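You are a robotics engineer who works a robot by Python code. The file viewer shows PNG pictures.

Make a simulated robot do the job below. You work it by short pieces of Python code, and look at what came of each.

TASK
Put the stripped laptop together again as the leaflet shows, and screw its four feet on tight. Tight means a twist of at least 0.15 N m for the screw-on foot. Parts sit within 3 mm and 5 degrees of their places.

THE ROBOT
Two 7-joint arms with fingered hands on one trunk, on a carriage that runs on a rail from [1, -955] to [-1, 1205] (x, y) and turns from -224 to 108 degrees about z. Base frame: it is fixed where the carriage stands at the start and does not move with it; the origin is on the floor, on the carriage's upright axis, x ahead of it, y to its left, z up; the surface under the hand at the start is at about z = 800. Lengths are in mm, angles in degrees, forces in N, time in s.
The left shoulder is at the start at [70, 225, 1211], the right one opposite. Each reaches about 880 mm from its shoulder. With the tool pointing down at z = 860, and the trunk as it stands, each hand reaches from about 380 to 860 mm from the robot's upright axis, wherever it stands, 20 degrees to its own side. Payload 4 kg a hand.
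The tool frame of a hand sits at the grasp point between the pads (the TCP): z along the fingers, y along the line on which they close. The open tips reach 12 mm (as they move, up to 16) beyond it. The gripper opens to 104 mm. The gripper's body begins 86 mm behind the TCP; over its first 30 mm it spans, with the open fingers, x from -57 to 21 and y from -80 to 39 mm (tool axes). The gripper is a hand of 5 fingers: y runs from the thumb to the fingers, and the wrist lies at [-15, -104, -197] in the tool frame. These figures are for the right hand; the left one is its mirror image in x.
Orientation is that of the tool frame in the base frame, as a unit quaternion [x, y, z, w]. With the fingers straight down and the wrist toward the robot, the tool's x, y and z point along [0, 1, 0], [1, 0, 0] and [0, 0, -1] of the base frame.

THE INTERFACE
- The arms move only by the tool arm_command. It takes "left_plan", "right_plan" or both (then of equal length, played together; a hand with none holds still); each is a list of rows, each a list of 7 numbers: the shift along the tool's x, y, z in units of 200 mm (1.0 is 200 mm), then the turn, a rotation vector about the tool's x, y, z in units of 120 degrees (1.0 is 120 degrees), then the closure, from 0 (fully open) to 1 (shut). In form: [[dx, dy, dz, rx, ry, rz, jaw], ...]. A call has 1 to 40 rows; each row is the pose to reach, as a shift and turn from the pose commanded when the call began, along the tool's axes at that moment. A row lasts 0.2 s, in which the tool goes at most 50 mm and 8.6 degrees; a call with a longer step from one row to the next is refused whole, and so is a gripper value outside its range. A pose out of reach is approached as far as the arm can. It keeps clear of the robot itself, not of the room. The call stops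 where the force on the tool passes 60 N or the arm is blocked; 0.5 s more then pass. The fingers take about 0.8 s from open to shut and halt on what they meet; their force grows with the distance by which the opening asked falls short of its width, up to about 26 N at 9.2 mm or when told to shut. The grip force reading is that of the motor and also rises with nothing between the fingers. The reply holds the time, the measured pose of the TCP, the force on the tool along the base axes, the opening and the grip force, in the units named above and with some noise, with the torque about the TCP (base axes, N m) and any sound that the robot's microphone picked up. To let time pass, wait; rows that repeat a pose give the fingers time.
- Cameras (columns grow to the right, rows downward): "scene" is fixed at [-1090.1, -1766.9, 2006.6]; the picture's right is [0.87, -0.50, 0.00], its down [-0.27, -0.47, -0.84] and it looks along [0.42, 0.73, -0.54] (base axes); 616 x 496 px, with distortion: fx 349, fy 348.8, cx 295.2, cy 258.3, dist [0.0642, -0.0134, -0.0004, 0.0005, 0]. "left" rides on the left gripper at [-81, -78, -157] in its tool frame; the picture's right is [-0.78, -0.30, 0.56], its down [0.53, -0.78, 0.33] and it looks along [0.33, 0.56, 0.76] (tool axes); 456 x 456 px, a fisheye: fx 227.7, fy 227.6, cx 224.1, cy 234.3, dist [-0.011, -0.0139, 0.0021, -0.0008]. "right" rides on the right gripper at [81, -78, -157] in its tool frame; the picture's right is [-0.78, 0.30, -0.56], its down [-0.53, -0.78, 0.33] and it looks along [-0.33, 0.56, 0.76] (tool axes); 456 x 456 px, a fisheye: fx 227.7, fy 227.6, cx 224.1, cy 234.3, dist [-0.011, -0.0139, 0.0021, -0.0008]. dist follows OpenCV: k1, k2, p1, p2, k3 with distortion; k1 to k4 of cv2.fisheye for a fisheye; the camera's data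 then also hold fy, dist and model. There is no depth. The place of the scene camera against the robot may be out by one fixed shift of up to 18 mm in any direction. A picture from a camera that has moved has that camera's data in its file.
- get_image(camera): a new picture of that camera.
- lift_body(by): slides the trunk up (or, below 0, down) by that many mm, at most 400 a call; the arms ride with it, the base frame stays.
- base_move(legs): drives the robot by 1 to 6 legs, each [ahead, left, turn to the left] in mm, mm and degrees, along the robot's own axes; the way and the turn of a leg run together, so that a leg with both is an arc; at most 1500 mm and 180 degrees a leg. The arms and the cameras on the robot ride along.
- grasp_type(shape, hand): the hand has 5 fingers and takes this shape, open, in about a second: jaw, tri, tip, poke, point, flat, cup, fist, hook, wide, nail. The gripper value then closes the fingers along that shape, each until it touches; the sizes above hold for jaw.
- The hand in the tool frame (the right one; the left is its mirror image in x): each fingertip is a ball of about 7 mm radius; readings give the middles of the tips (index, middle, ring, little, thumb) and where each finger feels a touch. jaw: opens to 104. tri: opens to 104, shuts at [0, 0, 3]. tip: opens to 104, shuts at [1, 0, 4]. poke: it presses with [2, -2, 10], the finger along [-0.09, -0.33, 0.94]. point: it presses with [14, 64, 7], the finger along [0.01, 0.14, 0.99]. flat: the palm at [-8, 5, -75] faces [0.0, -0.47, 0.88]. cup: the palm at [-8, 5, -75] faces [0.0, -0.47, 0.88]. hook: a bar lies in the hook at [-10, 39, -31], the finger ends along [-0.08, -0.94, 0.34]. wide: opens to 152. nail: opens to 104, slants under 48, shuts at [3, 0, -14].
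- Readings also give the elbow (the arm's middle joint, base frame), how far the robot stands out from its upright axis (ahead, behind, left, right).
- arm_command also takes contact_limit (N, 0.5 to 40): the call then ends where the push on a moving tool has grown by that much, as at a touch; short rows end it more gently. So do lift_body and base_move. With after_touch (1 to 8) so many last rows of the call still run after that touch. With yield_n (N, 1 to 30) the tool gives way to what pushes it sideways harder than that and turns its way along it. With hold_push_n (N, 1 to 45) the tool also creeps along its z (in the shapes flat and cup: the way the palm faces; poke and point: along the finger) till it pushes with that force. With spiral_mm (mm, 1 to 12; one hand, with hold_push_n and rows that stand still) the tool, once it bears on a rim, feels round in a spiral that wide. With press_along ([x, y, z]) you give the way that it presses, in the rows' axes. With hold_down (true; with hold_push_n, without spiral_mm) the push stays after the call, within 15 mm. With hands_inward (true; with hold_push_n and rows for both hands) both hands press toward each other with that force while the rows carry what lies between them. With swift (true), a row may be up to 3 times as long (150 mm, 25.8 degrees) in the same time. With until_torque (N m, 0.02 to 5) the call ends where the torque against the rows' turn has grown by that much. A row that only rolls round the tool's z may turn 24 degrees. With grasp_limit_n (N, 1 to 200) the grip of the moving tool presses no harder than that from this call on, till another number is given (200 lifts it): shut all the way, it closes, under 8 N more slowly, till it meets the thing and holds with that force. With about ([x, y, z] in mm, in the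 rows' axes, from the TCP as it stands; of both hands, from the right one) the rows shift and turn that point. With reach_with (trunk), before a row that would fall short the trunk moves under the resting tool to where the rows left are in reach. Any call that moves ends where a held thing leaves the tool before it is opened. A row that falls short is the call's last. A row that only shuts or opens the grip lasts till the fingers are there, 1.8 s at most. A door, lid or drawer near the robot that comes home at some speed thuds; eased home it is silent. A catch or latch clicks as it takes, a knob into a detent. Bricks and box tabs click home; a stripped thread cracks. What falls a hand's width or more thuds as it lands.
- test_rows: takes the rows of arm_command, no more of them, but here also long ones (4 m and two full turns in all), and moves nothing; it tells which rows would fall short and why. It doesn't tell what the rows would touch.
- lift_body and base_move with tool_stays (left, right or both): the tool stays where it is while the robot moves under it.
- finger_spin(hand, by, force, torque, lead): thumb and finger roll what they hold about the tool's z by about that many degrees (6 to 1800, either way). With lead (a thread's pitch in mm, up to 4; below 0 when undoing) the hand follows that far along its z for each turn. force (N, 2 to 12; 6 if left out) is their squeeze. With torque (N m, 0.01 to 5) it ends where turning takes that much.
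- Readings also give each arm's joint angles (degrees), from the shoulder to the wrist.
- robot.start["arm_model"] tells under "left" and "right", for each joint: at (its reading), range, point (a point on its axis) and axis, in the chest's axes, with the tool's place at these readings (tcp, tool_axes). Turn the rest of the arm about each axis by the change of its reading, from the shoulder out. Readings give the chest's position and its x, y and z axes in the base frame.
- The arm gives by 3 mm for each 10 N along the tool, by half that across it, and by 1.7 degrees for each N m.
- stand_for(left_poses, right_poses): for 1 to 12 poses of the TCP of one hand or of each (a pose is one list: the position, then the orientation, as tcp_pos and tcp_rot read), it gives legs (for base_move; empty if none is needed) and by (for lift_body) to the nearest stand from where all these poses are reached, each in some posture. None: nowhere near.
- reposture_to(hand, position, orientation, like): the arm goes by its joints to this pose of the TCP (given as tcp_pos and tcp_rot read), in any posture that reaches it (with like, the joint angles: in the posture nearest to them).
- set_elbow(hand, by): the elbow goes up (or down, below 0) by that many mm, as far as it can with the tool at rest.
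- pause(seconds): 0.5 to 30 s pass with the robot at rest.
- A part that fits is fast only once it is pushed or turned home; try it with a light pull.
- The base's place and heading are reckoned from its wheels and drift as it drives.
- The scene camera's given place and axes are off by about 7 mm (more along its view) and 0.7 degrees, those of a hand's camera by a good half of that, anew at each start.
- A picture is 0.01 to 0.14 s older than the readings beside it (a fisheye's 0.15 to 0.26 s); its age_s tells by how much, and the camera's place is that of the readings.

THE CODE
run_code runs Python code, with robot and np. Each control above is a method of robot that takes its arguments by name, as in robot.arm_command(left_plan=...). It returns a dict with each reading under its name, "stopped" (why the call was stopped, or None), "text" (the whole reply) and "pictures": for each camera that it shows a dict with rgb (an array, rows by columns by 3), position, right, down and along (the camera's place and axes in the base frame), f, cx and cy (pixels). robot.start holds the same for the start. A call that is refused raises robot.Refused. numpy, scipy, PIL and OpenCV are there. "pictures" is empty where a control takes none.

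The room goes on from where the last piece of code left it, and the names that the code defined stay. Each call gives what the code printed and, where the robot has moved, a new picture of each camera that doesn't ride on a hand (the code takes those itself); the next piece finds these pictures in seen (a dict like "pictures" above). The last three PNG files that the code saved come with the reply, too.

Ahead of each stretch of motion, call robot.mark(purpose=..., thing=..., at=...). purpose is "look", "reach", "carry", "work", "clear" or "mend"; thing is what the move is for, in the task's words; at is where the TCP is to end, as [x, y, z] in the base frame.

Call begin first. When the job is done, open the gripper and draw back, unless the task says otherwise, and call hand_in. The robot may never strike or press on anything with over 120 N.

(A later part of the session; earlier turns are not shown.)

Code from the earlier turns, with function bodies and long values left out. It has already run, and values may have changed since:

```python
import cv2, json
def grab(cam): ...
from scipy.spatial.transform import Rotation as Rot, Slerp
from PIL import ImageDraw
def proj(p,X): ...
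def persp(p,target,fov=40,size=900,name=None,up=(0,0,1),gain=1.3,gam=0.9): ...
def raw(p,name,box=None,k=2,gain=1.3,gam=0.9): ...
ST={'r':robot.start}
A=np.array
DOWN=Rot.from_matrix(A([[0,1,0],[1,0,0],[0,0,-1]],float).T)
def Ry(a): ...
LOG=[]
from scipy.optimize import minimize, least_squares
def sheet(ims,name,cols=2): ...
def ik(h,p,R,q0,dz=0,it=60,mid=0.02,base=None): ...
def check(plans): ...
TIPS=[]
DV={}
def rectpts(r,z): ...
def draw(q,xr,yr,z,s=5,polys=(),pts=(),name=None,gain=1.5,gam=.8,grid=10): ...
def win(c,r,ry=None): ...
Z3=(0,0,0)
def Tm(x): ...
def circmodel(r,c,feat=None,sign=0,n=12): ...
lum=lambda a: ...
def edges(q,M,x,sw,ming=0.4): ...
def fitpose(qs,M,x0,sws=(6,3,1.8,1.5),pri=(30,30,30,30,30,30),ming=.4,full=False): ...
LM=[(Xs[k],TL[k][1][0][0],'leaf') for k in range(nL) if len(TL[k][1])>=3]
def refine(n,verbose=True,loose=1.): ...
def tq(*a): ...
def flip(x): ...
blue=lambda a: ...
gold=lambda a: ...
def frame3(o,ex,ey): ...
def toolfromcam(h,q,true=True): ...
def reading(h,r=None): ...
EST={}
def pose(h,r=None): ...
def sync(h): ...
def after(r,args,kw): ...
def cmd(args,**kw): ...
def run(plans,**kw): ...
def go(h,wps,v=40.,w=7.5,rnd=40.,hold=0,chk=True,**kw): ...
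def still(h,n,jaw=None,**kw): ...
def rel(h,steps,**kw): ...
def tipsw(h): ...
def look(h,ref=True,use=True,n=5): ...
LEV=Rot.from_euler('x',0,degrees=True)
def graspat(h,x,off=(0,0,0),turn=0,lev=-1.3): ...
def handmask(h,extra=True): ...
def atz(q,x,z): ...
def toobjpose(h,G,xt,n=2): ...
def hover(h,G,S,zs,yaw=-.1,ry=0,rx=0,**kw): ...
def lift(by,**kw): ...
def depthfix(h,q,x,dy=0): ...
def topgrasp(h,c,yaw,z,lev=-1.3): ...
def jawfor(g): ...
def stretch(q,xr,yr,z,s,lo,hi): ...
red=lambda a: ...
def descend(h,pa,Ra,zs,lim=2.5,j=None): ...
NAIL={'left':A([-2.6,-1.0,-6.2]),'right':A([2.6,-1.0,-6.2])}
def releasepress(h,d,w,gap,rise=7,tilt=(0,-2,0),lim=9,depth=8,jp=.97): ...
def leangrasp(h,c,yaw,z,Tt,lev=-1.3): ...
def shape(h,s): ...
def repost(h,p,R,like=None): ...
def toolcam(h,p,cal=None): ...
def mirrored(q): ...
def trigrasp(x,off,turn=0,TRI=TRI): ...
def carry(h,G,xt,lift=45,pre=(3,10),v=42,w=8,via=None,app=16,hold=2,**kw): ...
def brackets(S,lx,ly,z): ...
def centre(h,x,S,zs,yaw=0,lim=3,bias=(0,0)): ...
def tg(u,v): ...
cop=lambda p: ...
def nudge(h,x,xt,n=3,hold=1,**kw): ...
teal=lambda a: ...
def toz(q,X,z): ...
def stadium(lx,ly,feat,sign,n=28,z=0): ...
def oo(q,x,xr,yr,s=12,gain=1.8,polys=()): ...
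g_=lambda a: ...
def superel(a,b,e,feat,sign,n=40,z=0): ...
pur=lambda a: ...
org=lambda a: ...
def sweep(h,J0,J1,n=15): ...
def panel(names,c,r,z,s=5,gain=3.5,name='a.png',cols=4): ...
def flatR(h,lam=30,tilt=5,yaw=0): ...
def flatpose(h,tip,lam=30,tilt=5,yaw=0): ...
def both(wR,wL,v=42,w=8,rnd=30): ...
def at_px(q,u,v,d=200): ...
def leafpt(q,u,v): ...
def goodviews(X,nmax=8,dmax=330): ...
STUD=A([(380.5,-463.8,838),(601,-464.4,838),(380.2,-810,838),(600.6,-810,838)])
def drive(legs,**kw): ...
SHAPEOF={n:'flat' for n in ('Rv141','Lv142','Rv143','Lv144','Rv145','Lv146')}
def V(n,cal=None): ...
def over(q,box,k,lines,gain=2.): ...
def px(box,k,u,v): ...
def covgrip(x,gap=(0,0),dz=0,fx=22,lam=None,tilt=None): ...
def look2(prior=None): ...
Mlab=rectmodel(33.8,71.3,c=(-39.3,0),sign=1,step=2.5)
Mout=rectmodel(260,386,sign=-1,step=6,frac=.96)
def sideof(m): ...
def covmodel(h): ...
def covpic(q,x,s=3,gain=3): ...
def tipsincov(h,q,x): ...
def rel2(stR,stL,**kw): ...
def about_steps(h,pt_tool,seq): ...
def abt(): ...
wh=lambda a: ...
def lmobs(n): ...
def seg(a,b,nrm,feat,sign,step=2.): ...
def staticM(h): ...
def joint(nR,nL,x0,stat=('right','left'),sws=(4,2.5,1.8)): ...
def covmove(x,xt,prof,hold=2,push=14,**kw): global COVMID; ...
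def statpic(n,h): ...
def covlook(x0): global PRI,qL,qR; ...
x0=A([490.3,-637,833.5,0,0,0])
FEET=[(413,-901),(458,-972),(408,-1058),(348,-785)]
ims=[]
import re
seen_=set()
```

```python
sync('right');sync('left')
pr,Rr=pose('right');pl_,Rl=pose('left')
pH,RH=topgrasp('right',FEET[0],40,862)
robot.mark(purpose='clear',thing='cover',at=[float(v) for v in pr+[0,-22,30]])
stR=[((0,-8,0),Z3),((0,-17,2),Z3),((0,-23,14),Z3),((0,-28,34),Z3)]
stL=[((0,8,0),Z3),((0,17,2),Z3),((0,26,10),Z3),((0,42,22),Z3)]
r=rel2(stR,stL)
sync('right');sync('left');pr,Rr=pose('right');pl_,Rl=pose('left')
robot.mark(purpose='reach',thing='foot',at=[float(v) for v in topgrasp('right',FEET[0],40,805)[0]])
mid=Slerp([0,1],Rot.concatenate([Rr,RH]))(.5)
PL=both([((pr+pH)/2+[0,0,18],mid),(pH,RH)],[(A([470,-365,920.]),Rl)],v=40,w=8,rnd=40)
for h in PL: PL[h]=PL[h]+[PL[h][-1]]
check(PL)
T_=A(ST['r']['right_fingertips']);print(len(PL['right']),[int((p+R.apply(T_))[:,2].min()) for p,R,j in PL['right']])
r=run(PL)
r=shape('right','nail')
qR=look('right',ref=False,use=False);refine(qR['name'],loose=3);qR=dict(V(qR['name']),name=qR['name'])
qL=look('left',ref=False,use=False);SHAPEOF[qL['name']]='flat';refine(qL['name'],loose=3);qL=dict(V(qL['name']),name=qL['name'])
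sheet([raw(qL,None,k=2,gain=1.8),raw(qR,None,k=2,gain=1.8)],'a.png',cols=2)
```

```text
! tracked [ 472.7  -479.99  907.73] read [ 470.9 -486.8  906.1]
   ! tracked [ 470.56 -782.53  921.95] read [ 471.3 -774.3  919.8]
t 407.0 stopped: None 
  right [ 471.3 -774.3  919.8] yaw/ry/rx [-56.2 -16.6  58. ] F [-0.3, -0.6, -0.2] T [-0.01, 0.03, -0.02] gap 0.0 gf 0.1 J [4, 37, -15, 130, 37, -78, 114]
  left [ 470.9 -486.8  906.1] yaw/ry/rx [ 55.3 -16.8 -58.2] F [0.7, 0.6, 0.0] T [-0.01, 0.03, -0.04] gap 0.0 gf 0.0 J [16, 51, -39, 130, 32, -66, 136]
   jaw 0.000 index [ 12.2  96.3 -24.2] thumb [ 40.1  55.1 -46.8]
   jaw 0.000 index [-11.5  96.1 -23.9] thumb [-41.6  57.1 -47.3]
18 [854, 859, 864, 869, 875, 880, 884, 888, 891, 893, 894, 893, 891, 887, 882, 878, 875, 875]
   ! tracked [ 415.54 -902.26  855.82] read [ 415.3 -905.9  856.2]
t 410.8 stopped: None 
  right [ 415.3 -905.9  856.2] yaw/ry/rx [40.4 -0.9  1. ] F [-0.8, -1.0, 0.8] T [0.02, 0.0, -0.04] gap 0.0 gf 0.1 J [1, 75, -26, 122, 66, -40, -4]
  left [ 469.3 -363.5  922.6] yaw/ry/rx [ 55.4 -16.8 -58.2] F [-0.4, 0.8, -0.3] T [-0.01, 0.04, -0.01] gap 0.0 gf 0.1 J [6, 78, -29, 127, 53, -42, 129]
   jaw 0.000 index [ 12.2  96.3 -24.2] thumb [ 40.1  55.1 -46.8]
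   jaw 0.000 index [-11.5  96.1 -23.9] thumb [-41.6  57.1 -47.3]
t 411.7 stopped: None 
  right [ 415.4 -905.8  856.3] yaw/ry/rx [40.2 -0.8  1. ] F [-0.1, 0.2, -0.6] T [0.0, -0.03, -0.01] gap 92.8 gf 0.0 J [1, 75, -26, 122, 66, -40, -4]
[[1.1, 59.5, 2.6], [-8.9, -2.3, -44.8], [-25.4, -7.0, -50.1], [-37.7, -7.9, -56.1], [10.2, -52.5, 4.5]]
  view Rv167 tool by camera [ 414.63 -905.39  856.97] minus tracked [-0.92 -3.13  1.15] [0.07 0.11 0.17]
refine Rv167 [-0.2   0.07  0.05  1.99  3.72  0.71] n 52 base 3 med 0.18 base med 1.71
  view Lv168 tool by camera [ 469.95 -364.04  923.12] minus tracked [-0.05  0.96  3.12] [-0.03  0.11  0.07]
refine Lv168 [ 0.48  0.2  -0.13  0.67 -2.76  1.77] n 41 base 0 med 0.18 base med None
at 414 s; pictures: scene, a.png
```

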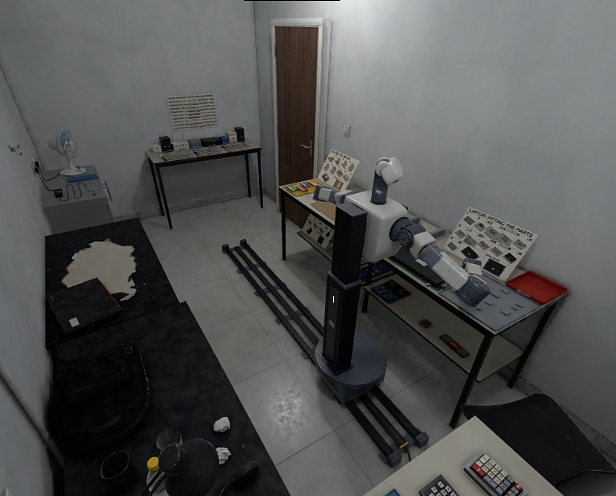

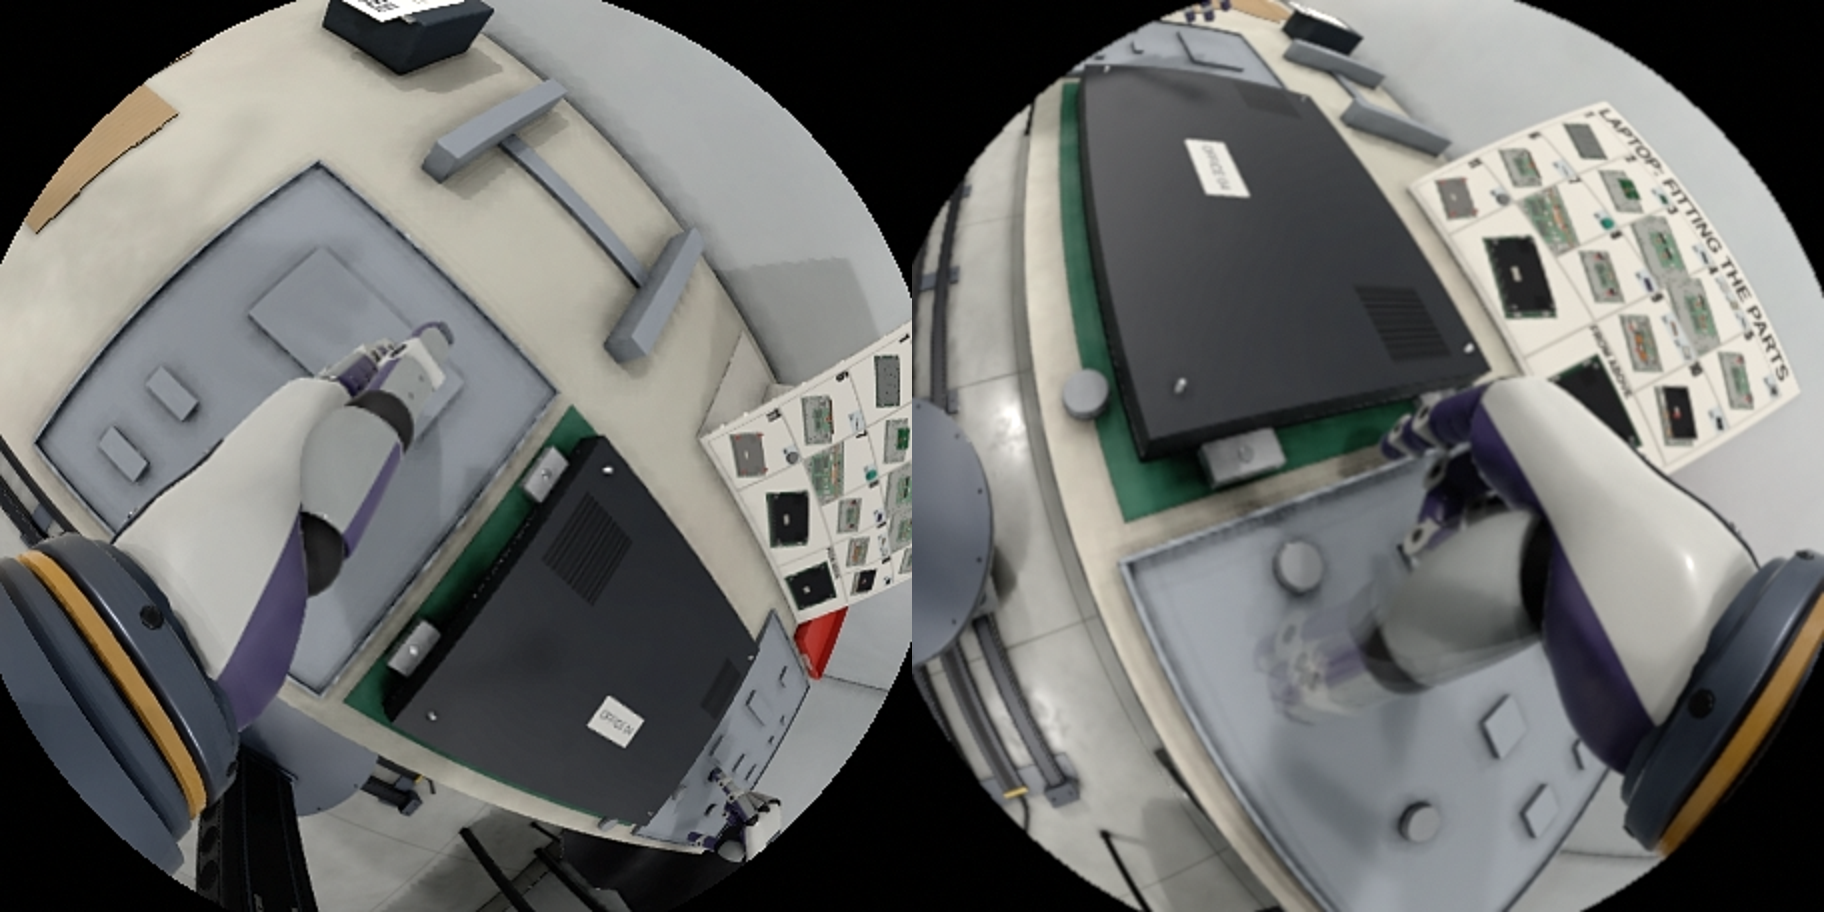

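```python
LM_all=LM;LM=[l for l in LM_all if l[2]=='leaf' or l[0][1]<-832]
def lookR(loose=3):
    q=look('right',ref=False,use=False);nm=q['name'];refine(nm,loose=loose);q=dict(V(nm),name=nm);q['tool']=toolfromcam('right',q);EST['right']=q['tool'];print('  tool',q['tool'][0].round(2),np.round((q['tool'][1]*DOWN.inv()).as_euler('zyx',degrees=True),1));return q
qR=lookR()
for r_ in (11.,11.5,12.):
    x=fitpose([V(n) for n in ('Rv47','Rv34','Rv86','Rv46','Rv85','Rv32')]+[qR],circmodel(r_,(0,0,0),sign=1,n=36),(413,-901,812,0,0,0),pri=(5,5,5,.01,.01,.01),sws=(3,2,1.2))
xF1=x
ims=[oo(V(n),xF1,(-18,18),(-18,18),s=11,gain=1.7,polys=[[(11.5*np.cos(t),11.5*np.sin(t),0) for t in np.linspace(0,6.283,40)],[(12*np.cos(t),12*np.sin(t),803-xF1[2]) for t in np.linspace(0,6.283,40)]]) for n in ('Rv47','Rv34','Rv86','Rv46','Rv85','Rv111','Rv32',qR['name'])]
sheet(ims,'a.png',cols=4)
persp(qR,(375,-815,820),fov=36,size=1000,name='b.png',gain=2.6)
```

```text
view Rv169 tool by camera [ 414.66 -905.3   856.96] minus tracked [-0.89 -3.04  1.14] [0.09 0.11 0.16]
refine Rv169 [-0.22  0.08  0.07  2.16  3.82  0.82] n 51 base 2 med 0.18 base med 0.94
  tool [ 415.92 -908.85  856.24] [40.4 -0.9  1.1]
fit [ 414.44 -900.66  811.75    0.     -0.      0.  ] n 252 med 0.26 inl 0.83
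fit [ 414.74 -900.56  811.4     0.      0.     -0.  ] n 252 med 0.37 inl 0.71
fit [ 415.44 -900.61  809.9     0.      0.     -0.  ] n 247 med 0.46 inl 0.53
at 416 s; pictures: a.png, b.png
```

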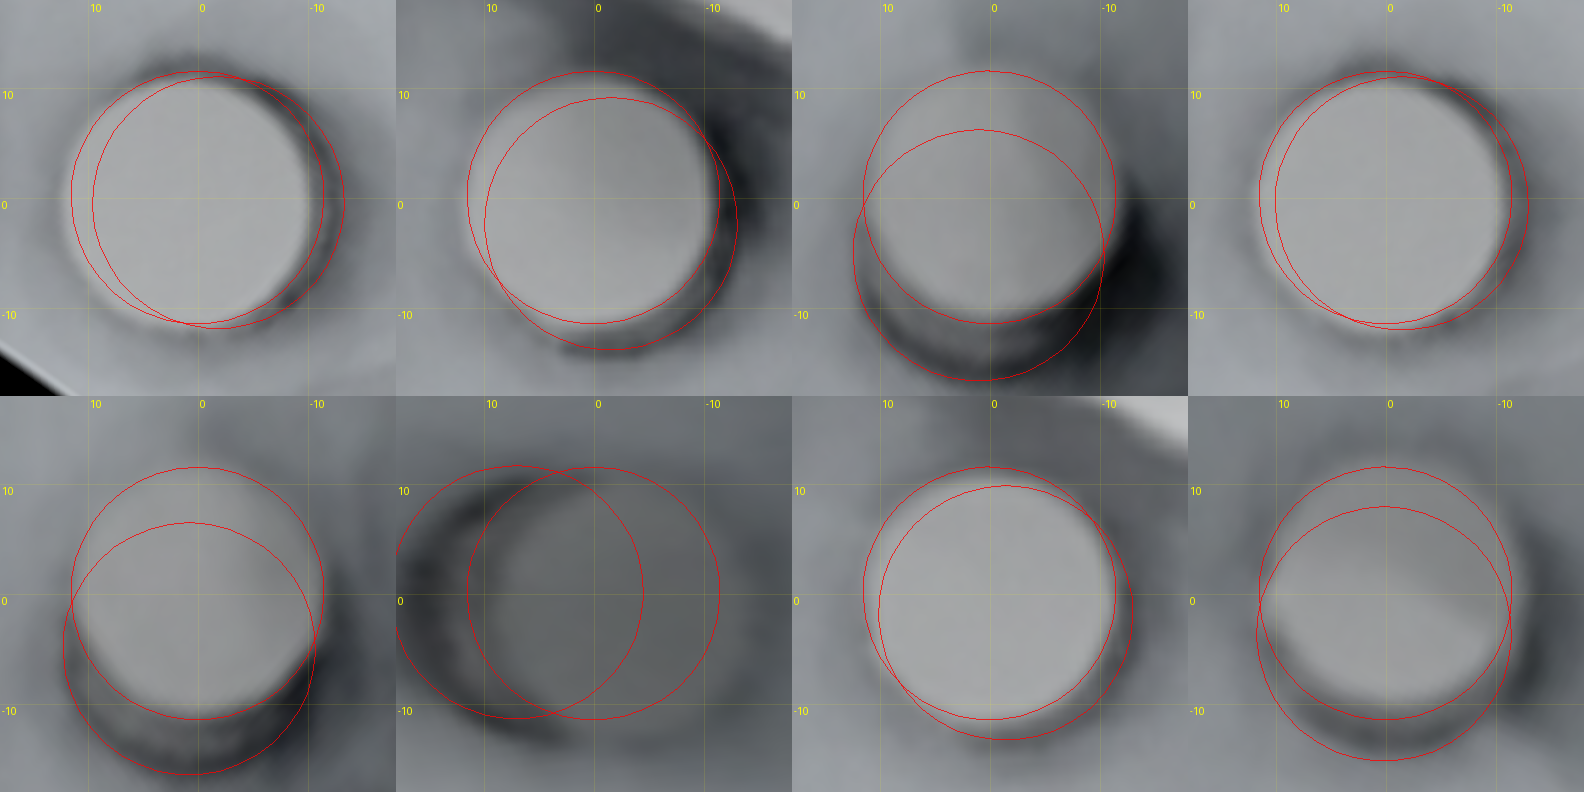

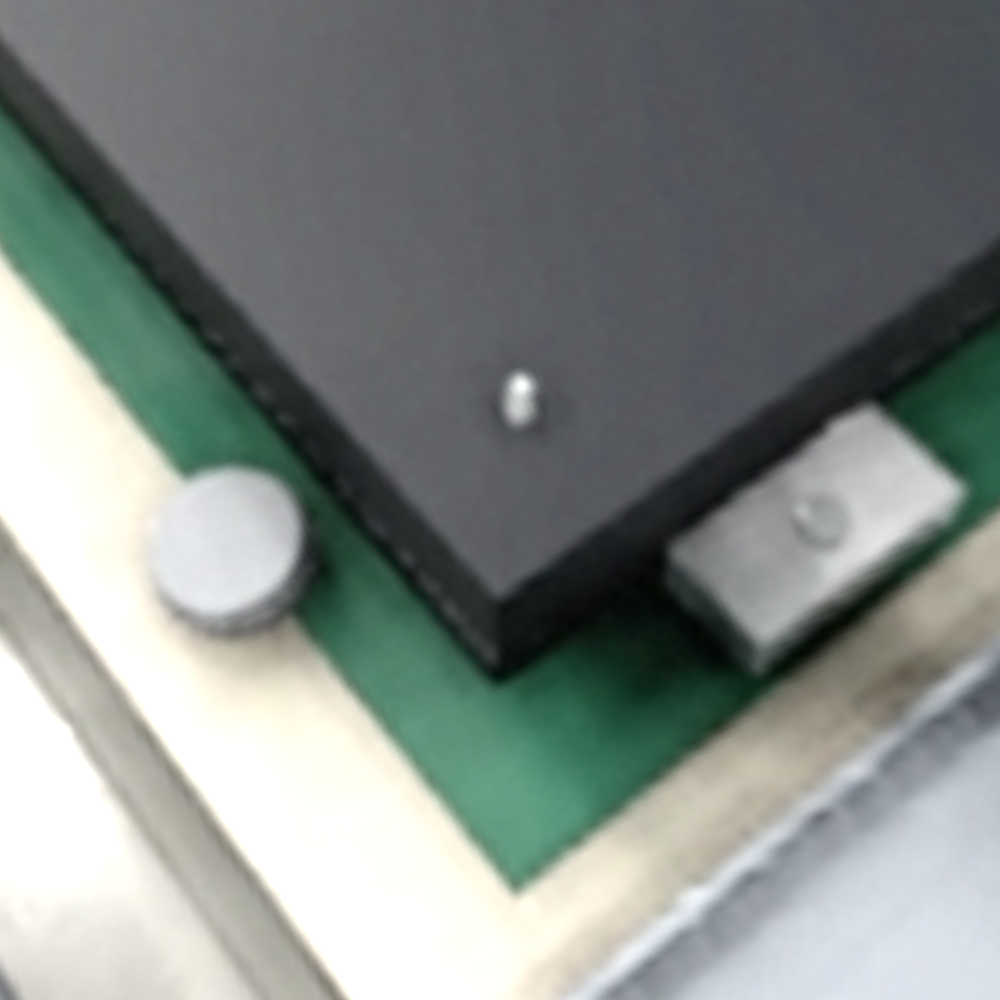

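```python
Mfoot=circmodel(11.,(0,0,0),sign=1,n=36)
def fitfoot(q,c,z=811.8,sws=(4,2.5,1.5,1.2),M=None):
    return fitpose([q],M or Mfoot,(c[0],c[1],z,0,0,0),pri=(8,8,.01,.01,.01,.01),sws=sws)
def ring_(r,z=0): return [(r*np.cos(t),r*np.sin(t),z) for t in np.linspace(0,6.283,40)]
def footpic(q,x,s=14,gain=1.8,R_=24): return oo(q,x,(-R_,R_),(-R_,R_),s=s,gain=gain,polys=[ring_(11),ring_(12,-8.8)])
xf=fitfoot(qR,(414.9,-901.4))
pa,Ra=topgrasp('right',xf[:2],40,806.)
robot.mark(purpose='reach',thing='foot',at=[float(v) for v in pa])
j=jawfor(35)
r=go('right',[(pa+[0,0,22],Ra,j),(pa+[0,0,9],Ra,j)],v=20,hold=2,grasp_limit_n=6)
qR=lookR();xf=fitfoot(qR,xf)
def nailpos(h='right',t=None):
    p,R=t or pose(h);return p+R.apply(NAIL[h])
print('nail',nailpos().round(2),'foot',xf[:3].round(2))
sheet([footpic(qR,xf),raw(qR,None,box=(120,170,300,350),k=4,gain=1.8)],'a.png')
```

```text
fit [ 415.56 -901.47  811.8     0.     -0.      0.  ] n 36 med 0.11 inl 0.97
   ! tracked [ 418.1  -902.73  808.82] read [ 418.7 -898.2  809.3]
t 418.1 stopped: None 
  right [ 418.7 -898.2  809.3] yaw/ry/rx [39.8 -1.1  0.6] F [0.1, -0.2, -0.4] T [-0.02, 0.03, 0.0] gap 35.4 gf 0.1 J [1, 68, -29, 117, 60, -40, -5]
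    right_mean force [-0.37, 0.36, -0.49]
   jaw 0.662 index [  1.6  24.  -13.9] thumb [  1.6 -24.9 -15.6]
  view Rv170 tool by camera [ 417.04 -899.39  808.21] minus tracked [-1.06  3.34 -0.61] [-0.25  0.07 -0.02]
refine Rv170 [-0.14  0.03  0.01  2.22  2.54  0.92] n 54 base 3 med 0.17 base med 1.42
  tool [ 418.72 -902.05  807.93] [40.1 -1.   0.7]
fit [ 415.55 -901.37  811.8    -0.     -0.     -0.  ] n 36 med 0.19 inl 0.94
nail [ 416.18 -900.78  814.11] foot [ 415.55 -901.37  811.8 ]
at 418 s; pictures: scene, a.png
```

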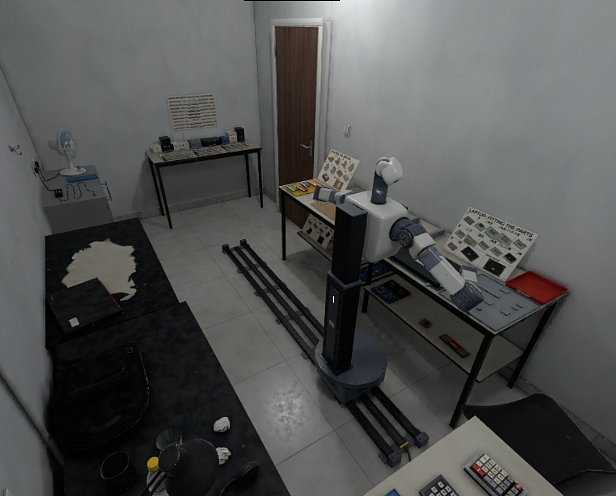

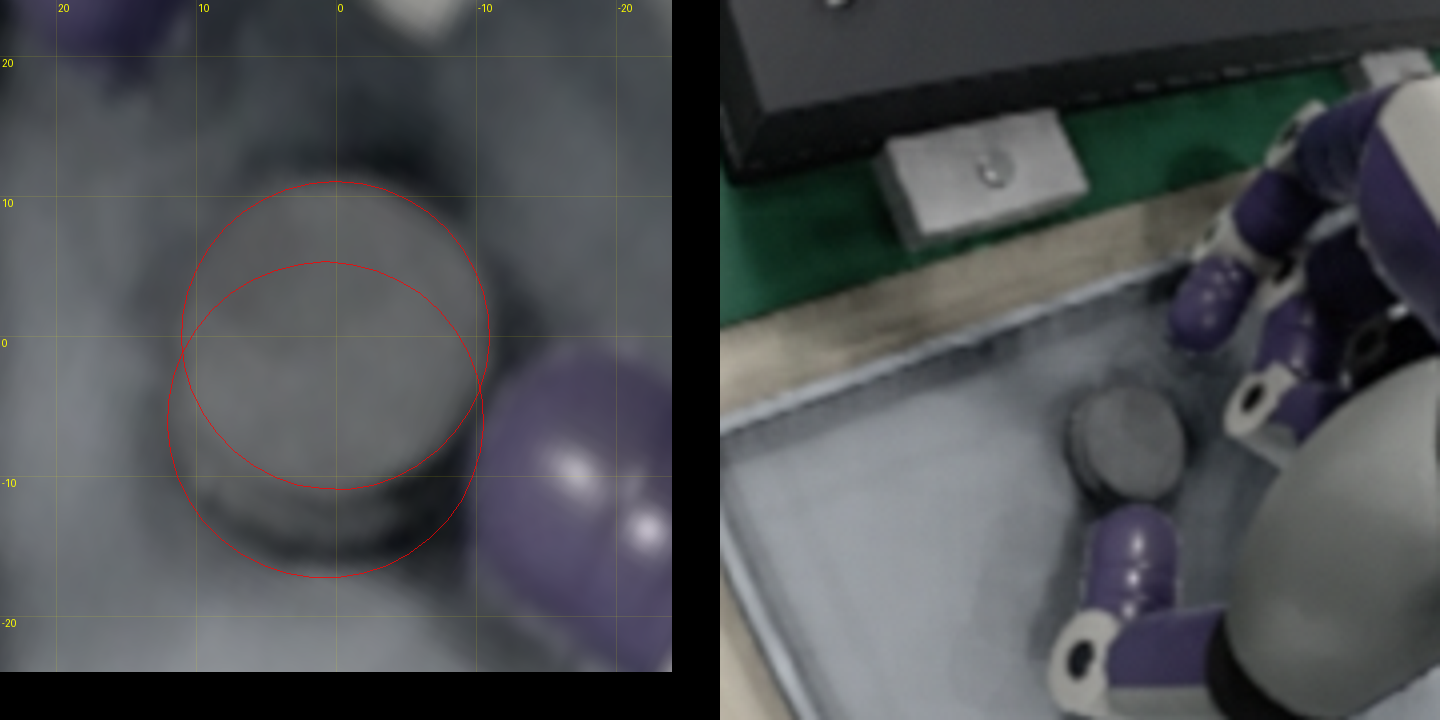

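```python
d=A([xf[0],xf[1],805.8])-nailpos()
r=rel('right',[(d*[1,1,.45],Z3,None),(d*[1,1,.8],Z3,None),(d,Z3,None)],contact_limit=3)
r=rel('right',[(Z3,Z3,1.)],grasp_limit_n=6)
r=rel('right',[((0,0,3),Z3,None),((0,0,10),Z3,None),((0,0,20),Z3,None),((0,0,20),Z3,None)])
qR=lookR();n_=nailpos();print('nail',n_.round(2))
xg_=fitpose([qR],Mfoot,(n_[0],n_[1],n_[2]+6,0,0,0),pri=(8,8,1.,.01,3,3),sws=(4,2.5,1.5,1.2))
sheet([footpic(qR,xg_),raw(qR,None,box=(120,170,300,350),k=4,gain=1.8)],'a.png')
```

```text
! tracked [ 418.09 -902.64  799.63] read [ 416.8 -898.7  801. ]
t 419.0 stopped: None 
  right [ 416.8 -898.7  801. ] yaw/ry/rx [40.1 -1.   0.7] F [0.7, 0.0, 0.4] T [-0.01, 0.01, 0.03] gap 35.6 gf 0.0 J [1, 67, -30, 117, 60, -39, -6]
   jaw 0.662 index [  1.8  25.1 -13.3] thumb [  1.6 -24.9 -15.6]
   ! tracked [ 418.09 -902.64  799.63] read [ 416.6 -898.8  801.3]
t 420.5 stopped: None 
  right [ 416.6 -898.8  801.3] yaw/ry/rx [40.1 -1.   0.7] F [0.0, -1.2, 2.7] T [0.0, 0.01, -0.02] gap 17.1 gf 6.0 J [1, 67, -30, 117, 60, -39, -6]
    right_mean force [-0.48, -0.24, 0.81]
    right_touch [[-0.9, 9.8, -7.8], None, None, None, [3.3, -13.5, -9.3]]
   jaw 1.000 index [  3.   14.8 -13.2] thumb [  3.3 -17.8 -15.1]
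   ! tracked [ 418.09 -902.64  819.63] read [ 416.9 -898.6  819. ]
t 421.6 stopped: None 
  right [ 416.9 -898.6  819. ] yaw/ry/rx [40.  -1.   0.7] F [0.4, 0.6, 0.1] T [0.02, -0.02, 0.0] gap 17.1 gf 5.8 J [1, 69, -28, 119, 60, -40, -4]
    right_touch [[-1.0, 9.6, -8.0], None, None, None, [3.2, -11.9, -9.4]]
   jaw 1.000 index [  3.   14.8 -13.2] thumb [  3.3 -17.8 -15.1]
  view Rv171 tool by camera [ 416.79 -898.    820.97] minus tracked [-1.3   4.64  1.34] [-0.04  0.05 -0.14]
refine Rv171 [ 0.08  0.01 -0.    0.21  1.9   0.53] n 53 base 2 med 0.21 base med 2.14
  tool [ 416.69 -899.95  819.96] [39.9 -0.9  0.6]
nail [ 414.17 -898.66  826.14]
fit [ 410.41 -897.72  832.18   -0.      0.85    2.46] n 32 med 0.33 inl 0.62
at 422 s; pictures: scene, a.png
```

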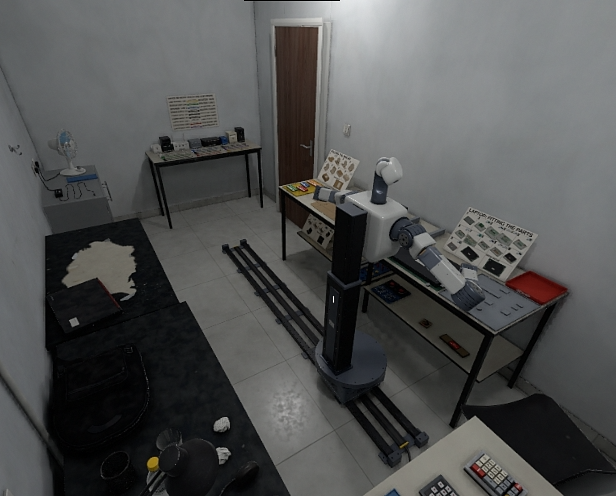

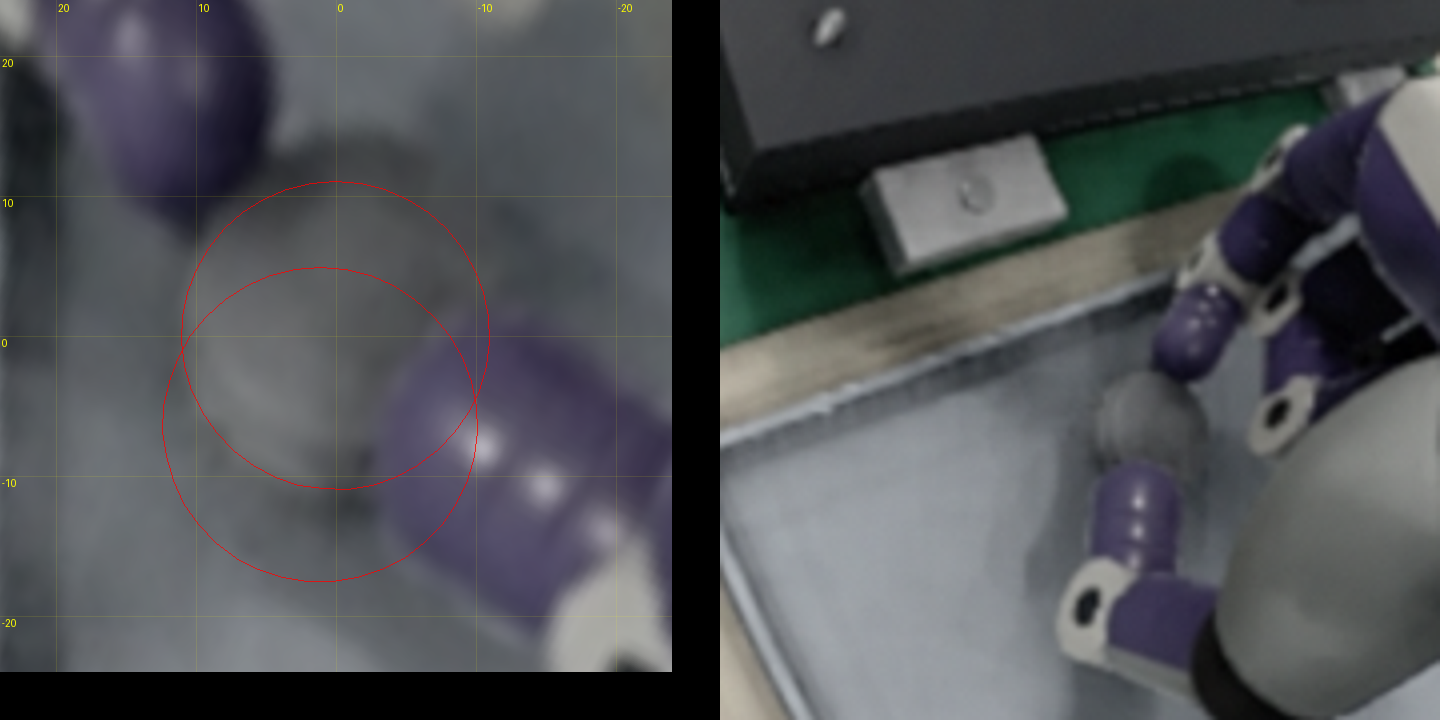

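```python
ims=[raw(grab('right'),None,box=(185,240,265,320),k=6,gain=2.2) for i in range(6)]
sheet(ims,'a.png',cols=3)
```

```text
at 422 s; pictures: a.png
```

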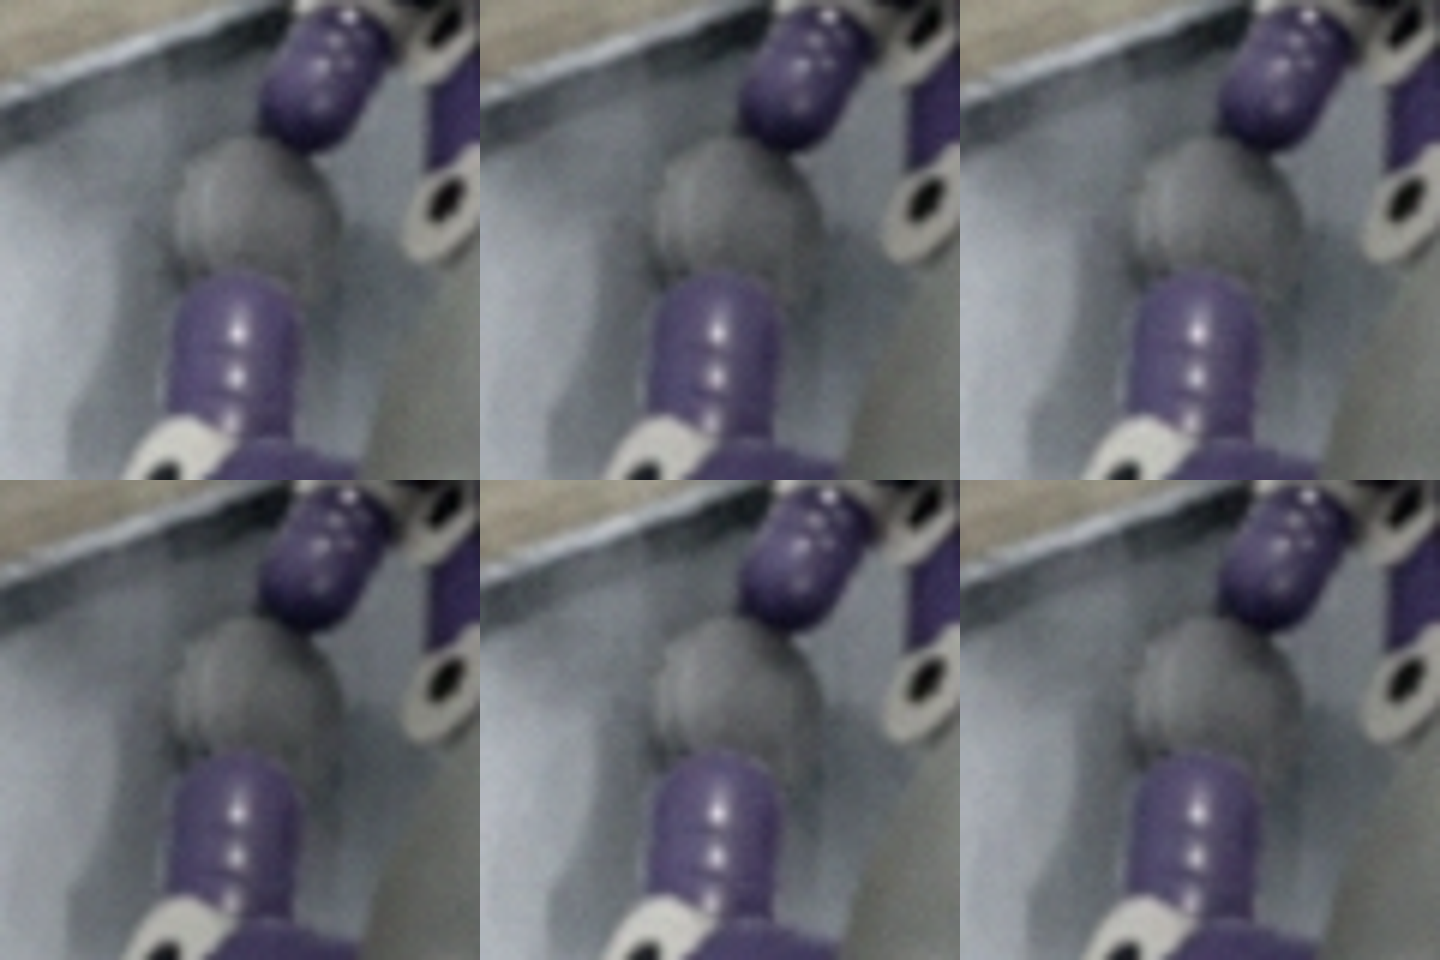

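```python
def carryfoot(stud,yaw,zh=846.5,top=866,**kw):
    pT,RT=topgrasp('right',stud[:2],yaw,zh);p,R=pose('right')
    robot.mark(purpose='carry',thing='foot',at=[float(v) for v in pT+[0,0,-8]])
    u=pT-p;u[2]=0;L=np.linalg.norm(u);u/=L;sl=Slerp([0,1],Rot.concatenate([R,RT]))
    a=p+u*min(25,L*.1);a[2]=top-6.2;b=pT-u*min(25,L*.3);b[2]=top-6.2
    return go('right',[(a,sl(.05)),(b,sl(.97)),(pT,RT)],v=42,w=8,rnd=25,hold=3,**kw)
r=carryfoot(STUD[0],60)
qR=lookR();n_=nailpos();print('nail',n_.round(2))
qL=look('left',ref=False,use=False);SHAPEOF[qL['name']]='flat';refine(qL['name'],loose=3);qL=dict(V(qL['name']),name=qL['name'])
xg_=fitpose([qR],Mfoot,(n_[0],n_[1],n_[2]+6,0,0,0),pri=(8,8,1.,.01,3,3),sws=(4,2.5,1.5,1.2))
sheet([footpic(qR,xg_),raw(qR,None,box=(120,170,300,350),k=4,gain=1.8)],'a.png')
persp(qL,n_,fov=20,size=800,name='b.png',gain=2.2)
```

```text
t 424.9 stopped: None 
  right [ 381.3 -464.9  842.1] yaw/ry/rx [59.7 -1.1  1.3] F [0.0, -0.2, -0.1] T [-0.01, -0.02, -0.02] gap 16.2 gf 2.8 J [28, 4, -63, 107, 22, -76, 12]
    right_mean force [0.05, 0.34, -0.2]
    right_touch [[0.2, 10.3, -7.7], None, None, None, [3.6, -13.0, -7.2]]
   jaw 1.000 index [  3.   14.8 -13.2] thumb [  1.4 -18.2 -14.5]
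  view Rv172 tool by camera [ 381.01 -463.7   844.25] minus tracked [-2.31  0.42  3.93] [ 0.12 -0.25 -0.34]
refine: too few
  tool [ 381.01 -463.7   844.25] [59.7 -0.9  1.2]
nail [ 378.16 -463.38  850.41]
  view Lv173 tool by camera [ 469.96 -364.04  923.12] minus tracked [-0.04  0.96  3.12] [-0.03  0.1   0.07]
refine Lv173 [ 0.48  0.22 -0.12  0.65 -2.8   1.65] n 41 base 0 med 0.16 base med None
fit [ 376.91 -464.    856.55   -0.     -0.38   -1.29] n 22 med 0.26 inl 0.68
at 425 s; pictures: scene, a.png, b.png
```

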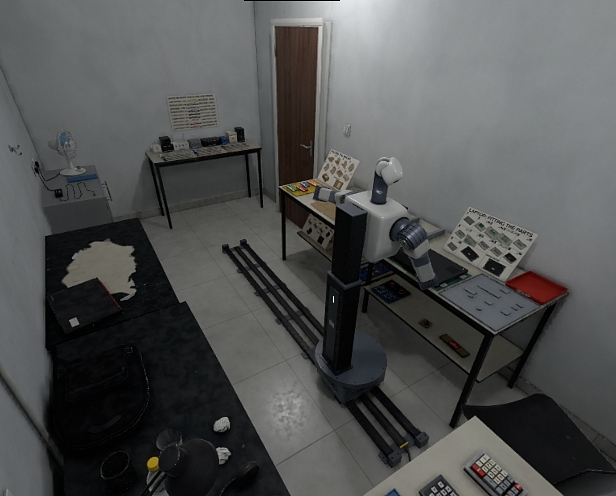

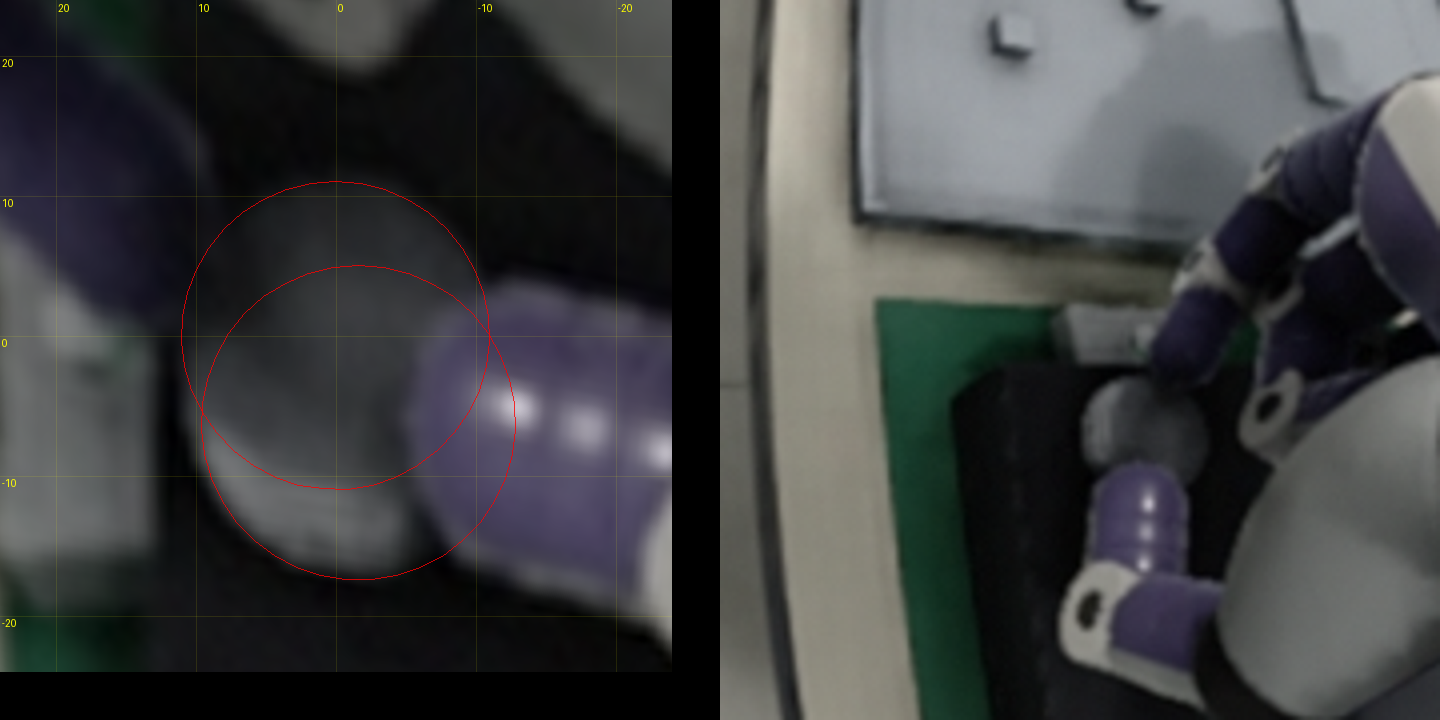

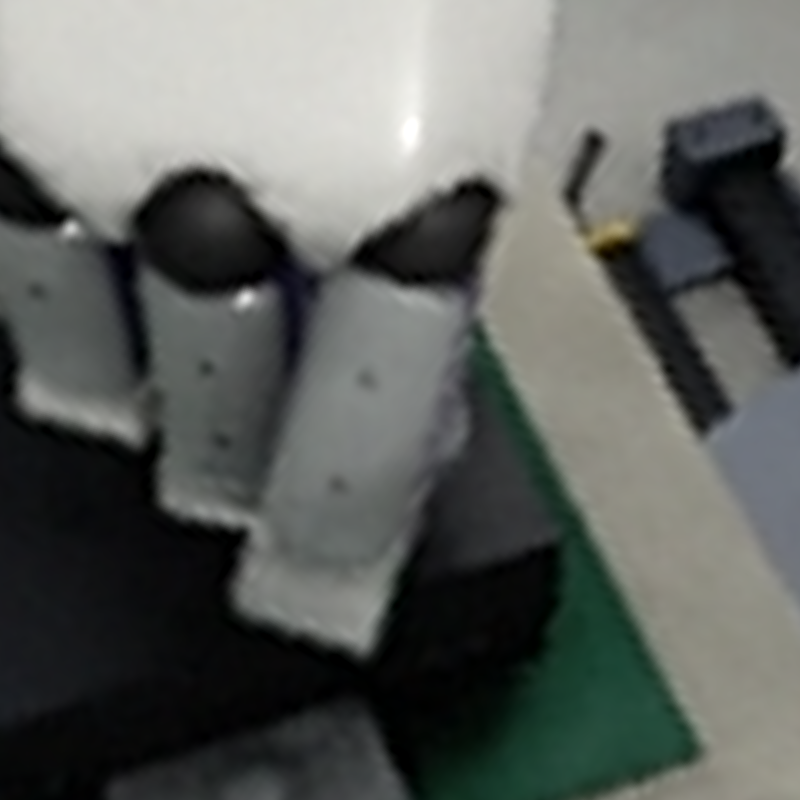

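```python
raw(qR,'a.png',k=2,gain=2.6)
MAT=rectpts((491.2,-637,0,290,431.4),801)
draw(qR,(330,460),(-560,-390),833.5,s=7,gain=3.2,polys=[rectpts((490.5,-637,0,260,386),833.5),MAT,rectpts((410.5,-433.3,0,40,20),810.6)],pts=[STUD[0]],name='b.png')
```

```text
at 425 s; pictures: a.png, b.png
```

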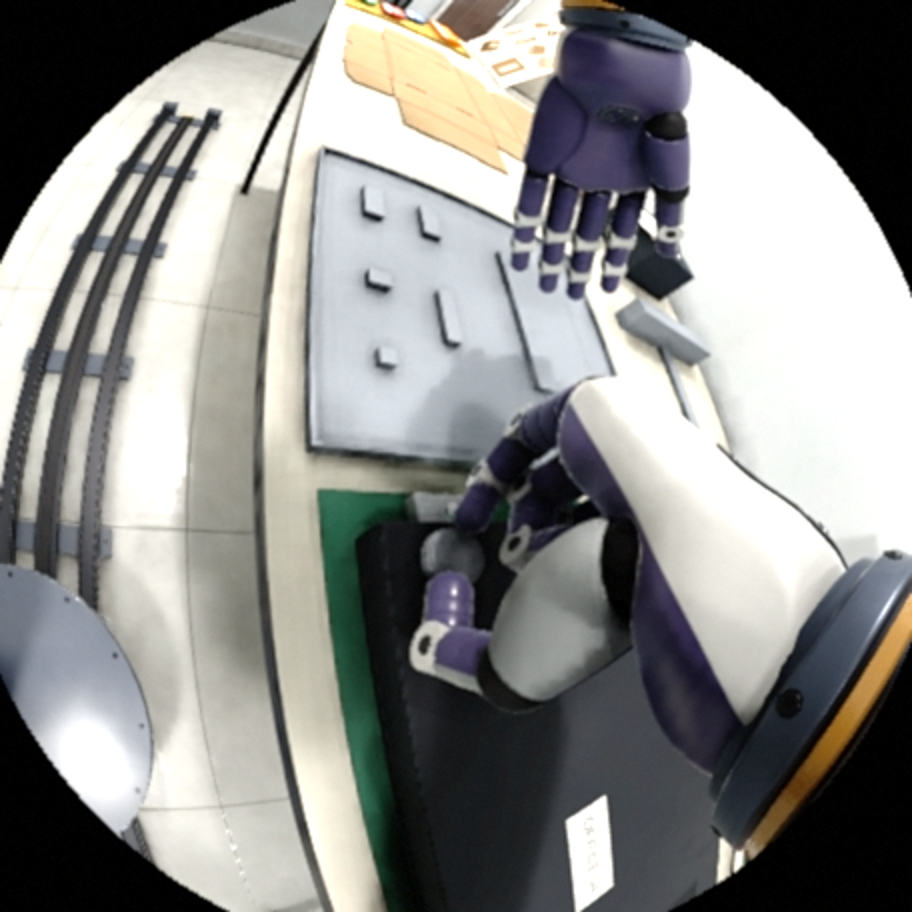

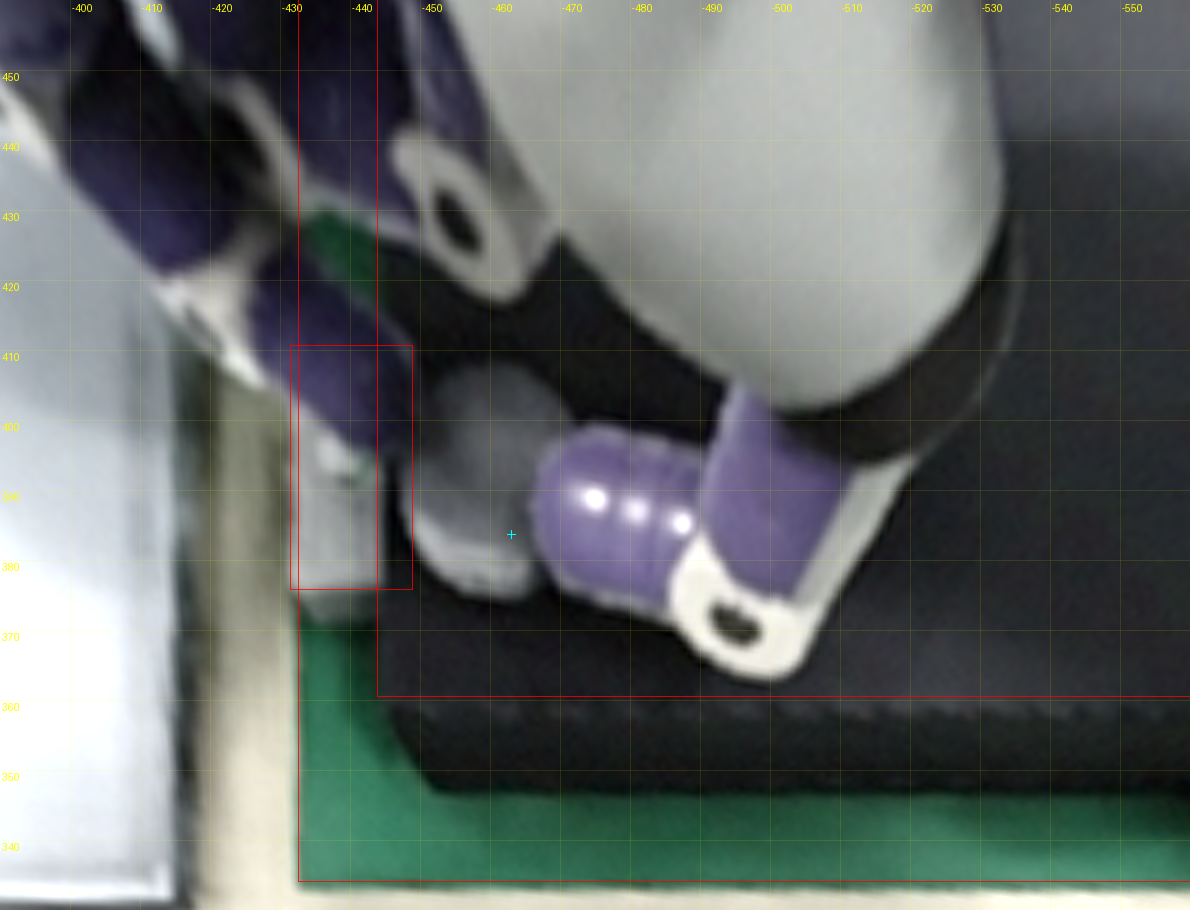

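```python
def occluded(q,X,boxes):
    c=q['position'];X=A(X,float)
    for lo,hi in boxes:
        d=X-c;t0=(A(lo)-c)/d;t1=(A(hi)-c)/d;tn=np.minimum(t0,t1).max();tf=np.maximum(t0,t1).min()
        if tn<tf and tn<.995: return True
    return False
LAP=((358.5,-832,790),(622.5,-442,835))
CLAMPS=[(571.3,-840.5),(571.7,-433.3),(410.3,-840.5),(410.3,-433.3)]
BOX=[LAP]+[((x-22,y-12,790),(x+22,y+12,812)) for x,y in CLAMPS]+[((334,-800,790),(362,-770,812))]
MATM=seg((345.4,-850,801),(345.4,-424,801),(-1,0,0),wh,-1,5)+seg((636.3,-850,801),(636.3,-424,801),(1,0,0),wh,-1,5)+seg((348,-852.7,801),(634,-852.7,801),(0,-1,0),wh,-1,4)+seg((348,-421.3,801),(634,-421.3,801),(0,1,0),wh,-1,4)
def matmodel(q,rmax=330): return [m for m in MATM if not occluded(q,m[0],BOX) and np.linalg.norm(m[0]-q['position'])<rmax+60]
def covtop(q,x,rmax=380):
    p,R=Tm(x);c=R.inv().apply(q['position']-p);M=[]
    for m in Mout:
        if np.linalg.norm(m[0]-c)>rmax: continue
        out=(c-m[0])@m[1]
        if out<-5: M.append(m)                       # silhouette
        elif out>25: M.append((m[0],m[1],m[2],lum,1))  # top is lighter than the wall
    return M+Mlab
def stobs(q,dmax=300,skip=()):
    out=[]
    for i,S_ in enumerate(STUD):
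        if i in skip or np.linalg.norm(S_-q['position'])>dmax: continue
        u=proj(q,S_)
        if not(5<u[0]<450 and 5<u[1]<450) or cv2.pointPolygonTest(q['mask'],(float(u[0]),float(u[1])),True)>-3: continue
        out.append(i)
    return out
def BAcov(names,x0,freecov=True,sws=(3,2,1.5),pri=(.4,3.),verbose=True):
    L={n:lmobs(n) for n in names};x=A(x0,float);D0={n:DV[n].copy() for n in names}
    for sw in sws:
        E={}
        for n in names:
            q=V(n);ec=edges(q,covtop(q,x),x,sw,ming=.25);es=edges(q,matmodel(q),np.zeros(6),sw)
            E[n]=[[A([a[k] for a in e]) for k in range(3)] if len(e) else None for e in (ec,es)]
        def parts(v):
            p,R=Tm(v[-6:] if freecov else x);out={}
            for i,n in enumerate(names):
                DV[n]=v[6*i:6*i+6];q=V(n);ec,es=E[n]
                if len(L[n][0]): out[n,'lm']=(proj(q,L[n][0])-L[n][1]).ravel()
                if ec: out[n,'cov']=((proj(q,p+R.apply(ec[0]))-ec[1])*ec[2]).sum(1)
                if es: out[n,'stat']=((proj(q,es[0])-es[1])*es[2]).sum(1)
            return out
        Wt={'lm':1.,'cov':.7,'stat':.8}
        def f(v):
            o=[]
            for (h,k),e in parts(v).items():
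                e=e/.3;o.append(Wt[k]*np.sign(e)*np.sqrt(np.log1p(e*e)))
            return np.r_[np.concatenate(o),v[:6*len(names)]/np.tile([pri[0]]*3+[pri[1]]*3,len(names))]
        v=least_squares(f,np.r_[np.concatenate([DV[n] for n in names]),x if freecov else []]).x;o=parts(v)
        if freecov: x=v[-6:]
    if verbose:
        print({k:(len(e),float(np.median(np.abs(e)).round(2))) for k,e in o.items()})
        for n in names: print(n,DV[n].round(2))
    if freecov: print('cover',x.round(2))
    return x
XCOV=BAcov(['Rv169','Rv170','Lv173','Rv172'],(490.5,-637,833.5,0,0,0))
qR=dict(V('Rv172'),name='Rv172')
def statview(q,c,r=60,s=7,gain=3.2,z=833.5,pts=None):
    p,R=Tm(XCOV)
    return draw(q,*win(c,r),z,s=s,gain=gain,polys=[p+R.apply(rectpts((0,0,0,260,386),0)),rectpts((490.85,-637,0,290.9,431.4),801)],pts=list(STUD) if pts is None else pts)
sheet([statview(qR,STUD[0]),statview(V('Rv169'),STUD[2])],'a.png')
```

```text
{('Rv169', 'lm'): (96, 0.12), ('Rv169', 'cov'): (165, 0.15), ('Rv169', 'stat'): (98, 0.09), ('Rv170', 'lm'): (102, 0.13), ('Rv170', 'cov'): (171, 0.13), ('Rv170', 'stat'): (93, 0.11), ('Lv173', 'lm'): (82, 0.12), ('Lv173', 'cov'): (134, 0.2), ('Lv173', 'stat'): (97, 0.1), ('Rv172', 'cov'): (109, 0.16), ('Rv172', 'stat'): (59, 0.2)}
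Rv169 [ 0.05  0.37 -0.06  3.33  1.43 -2.07]
Rv170 [ 0.11  0.33 -0.11  3.25  0.4  -1.93]
Lv173 [ 0.47  0.21 -0.01  0.49 -1.7   1.79]
Rv172 [-0.03  0.11  0.11  0.83 -0.31  0.73]
cover [ 489.77 -636.55  834.08    0.26    0.36    0.07]
at 425 s; pictures: a.png
```

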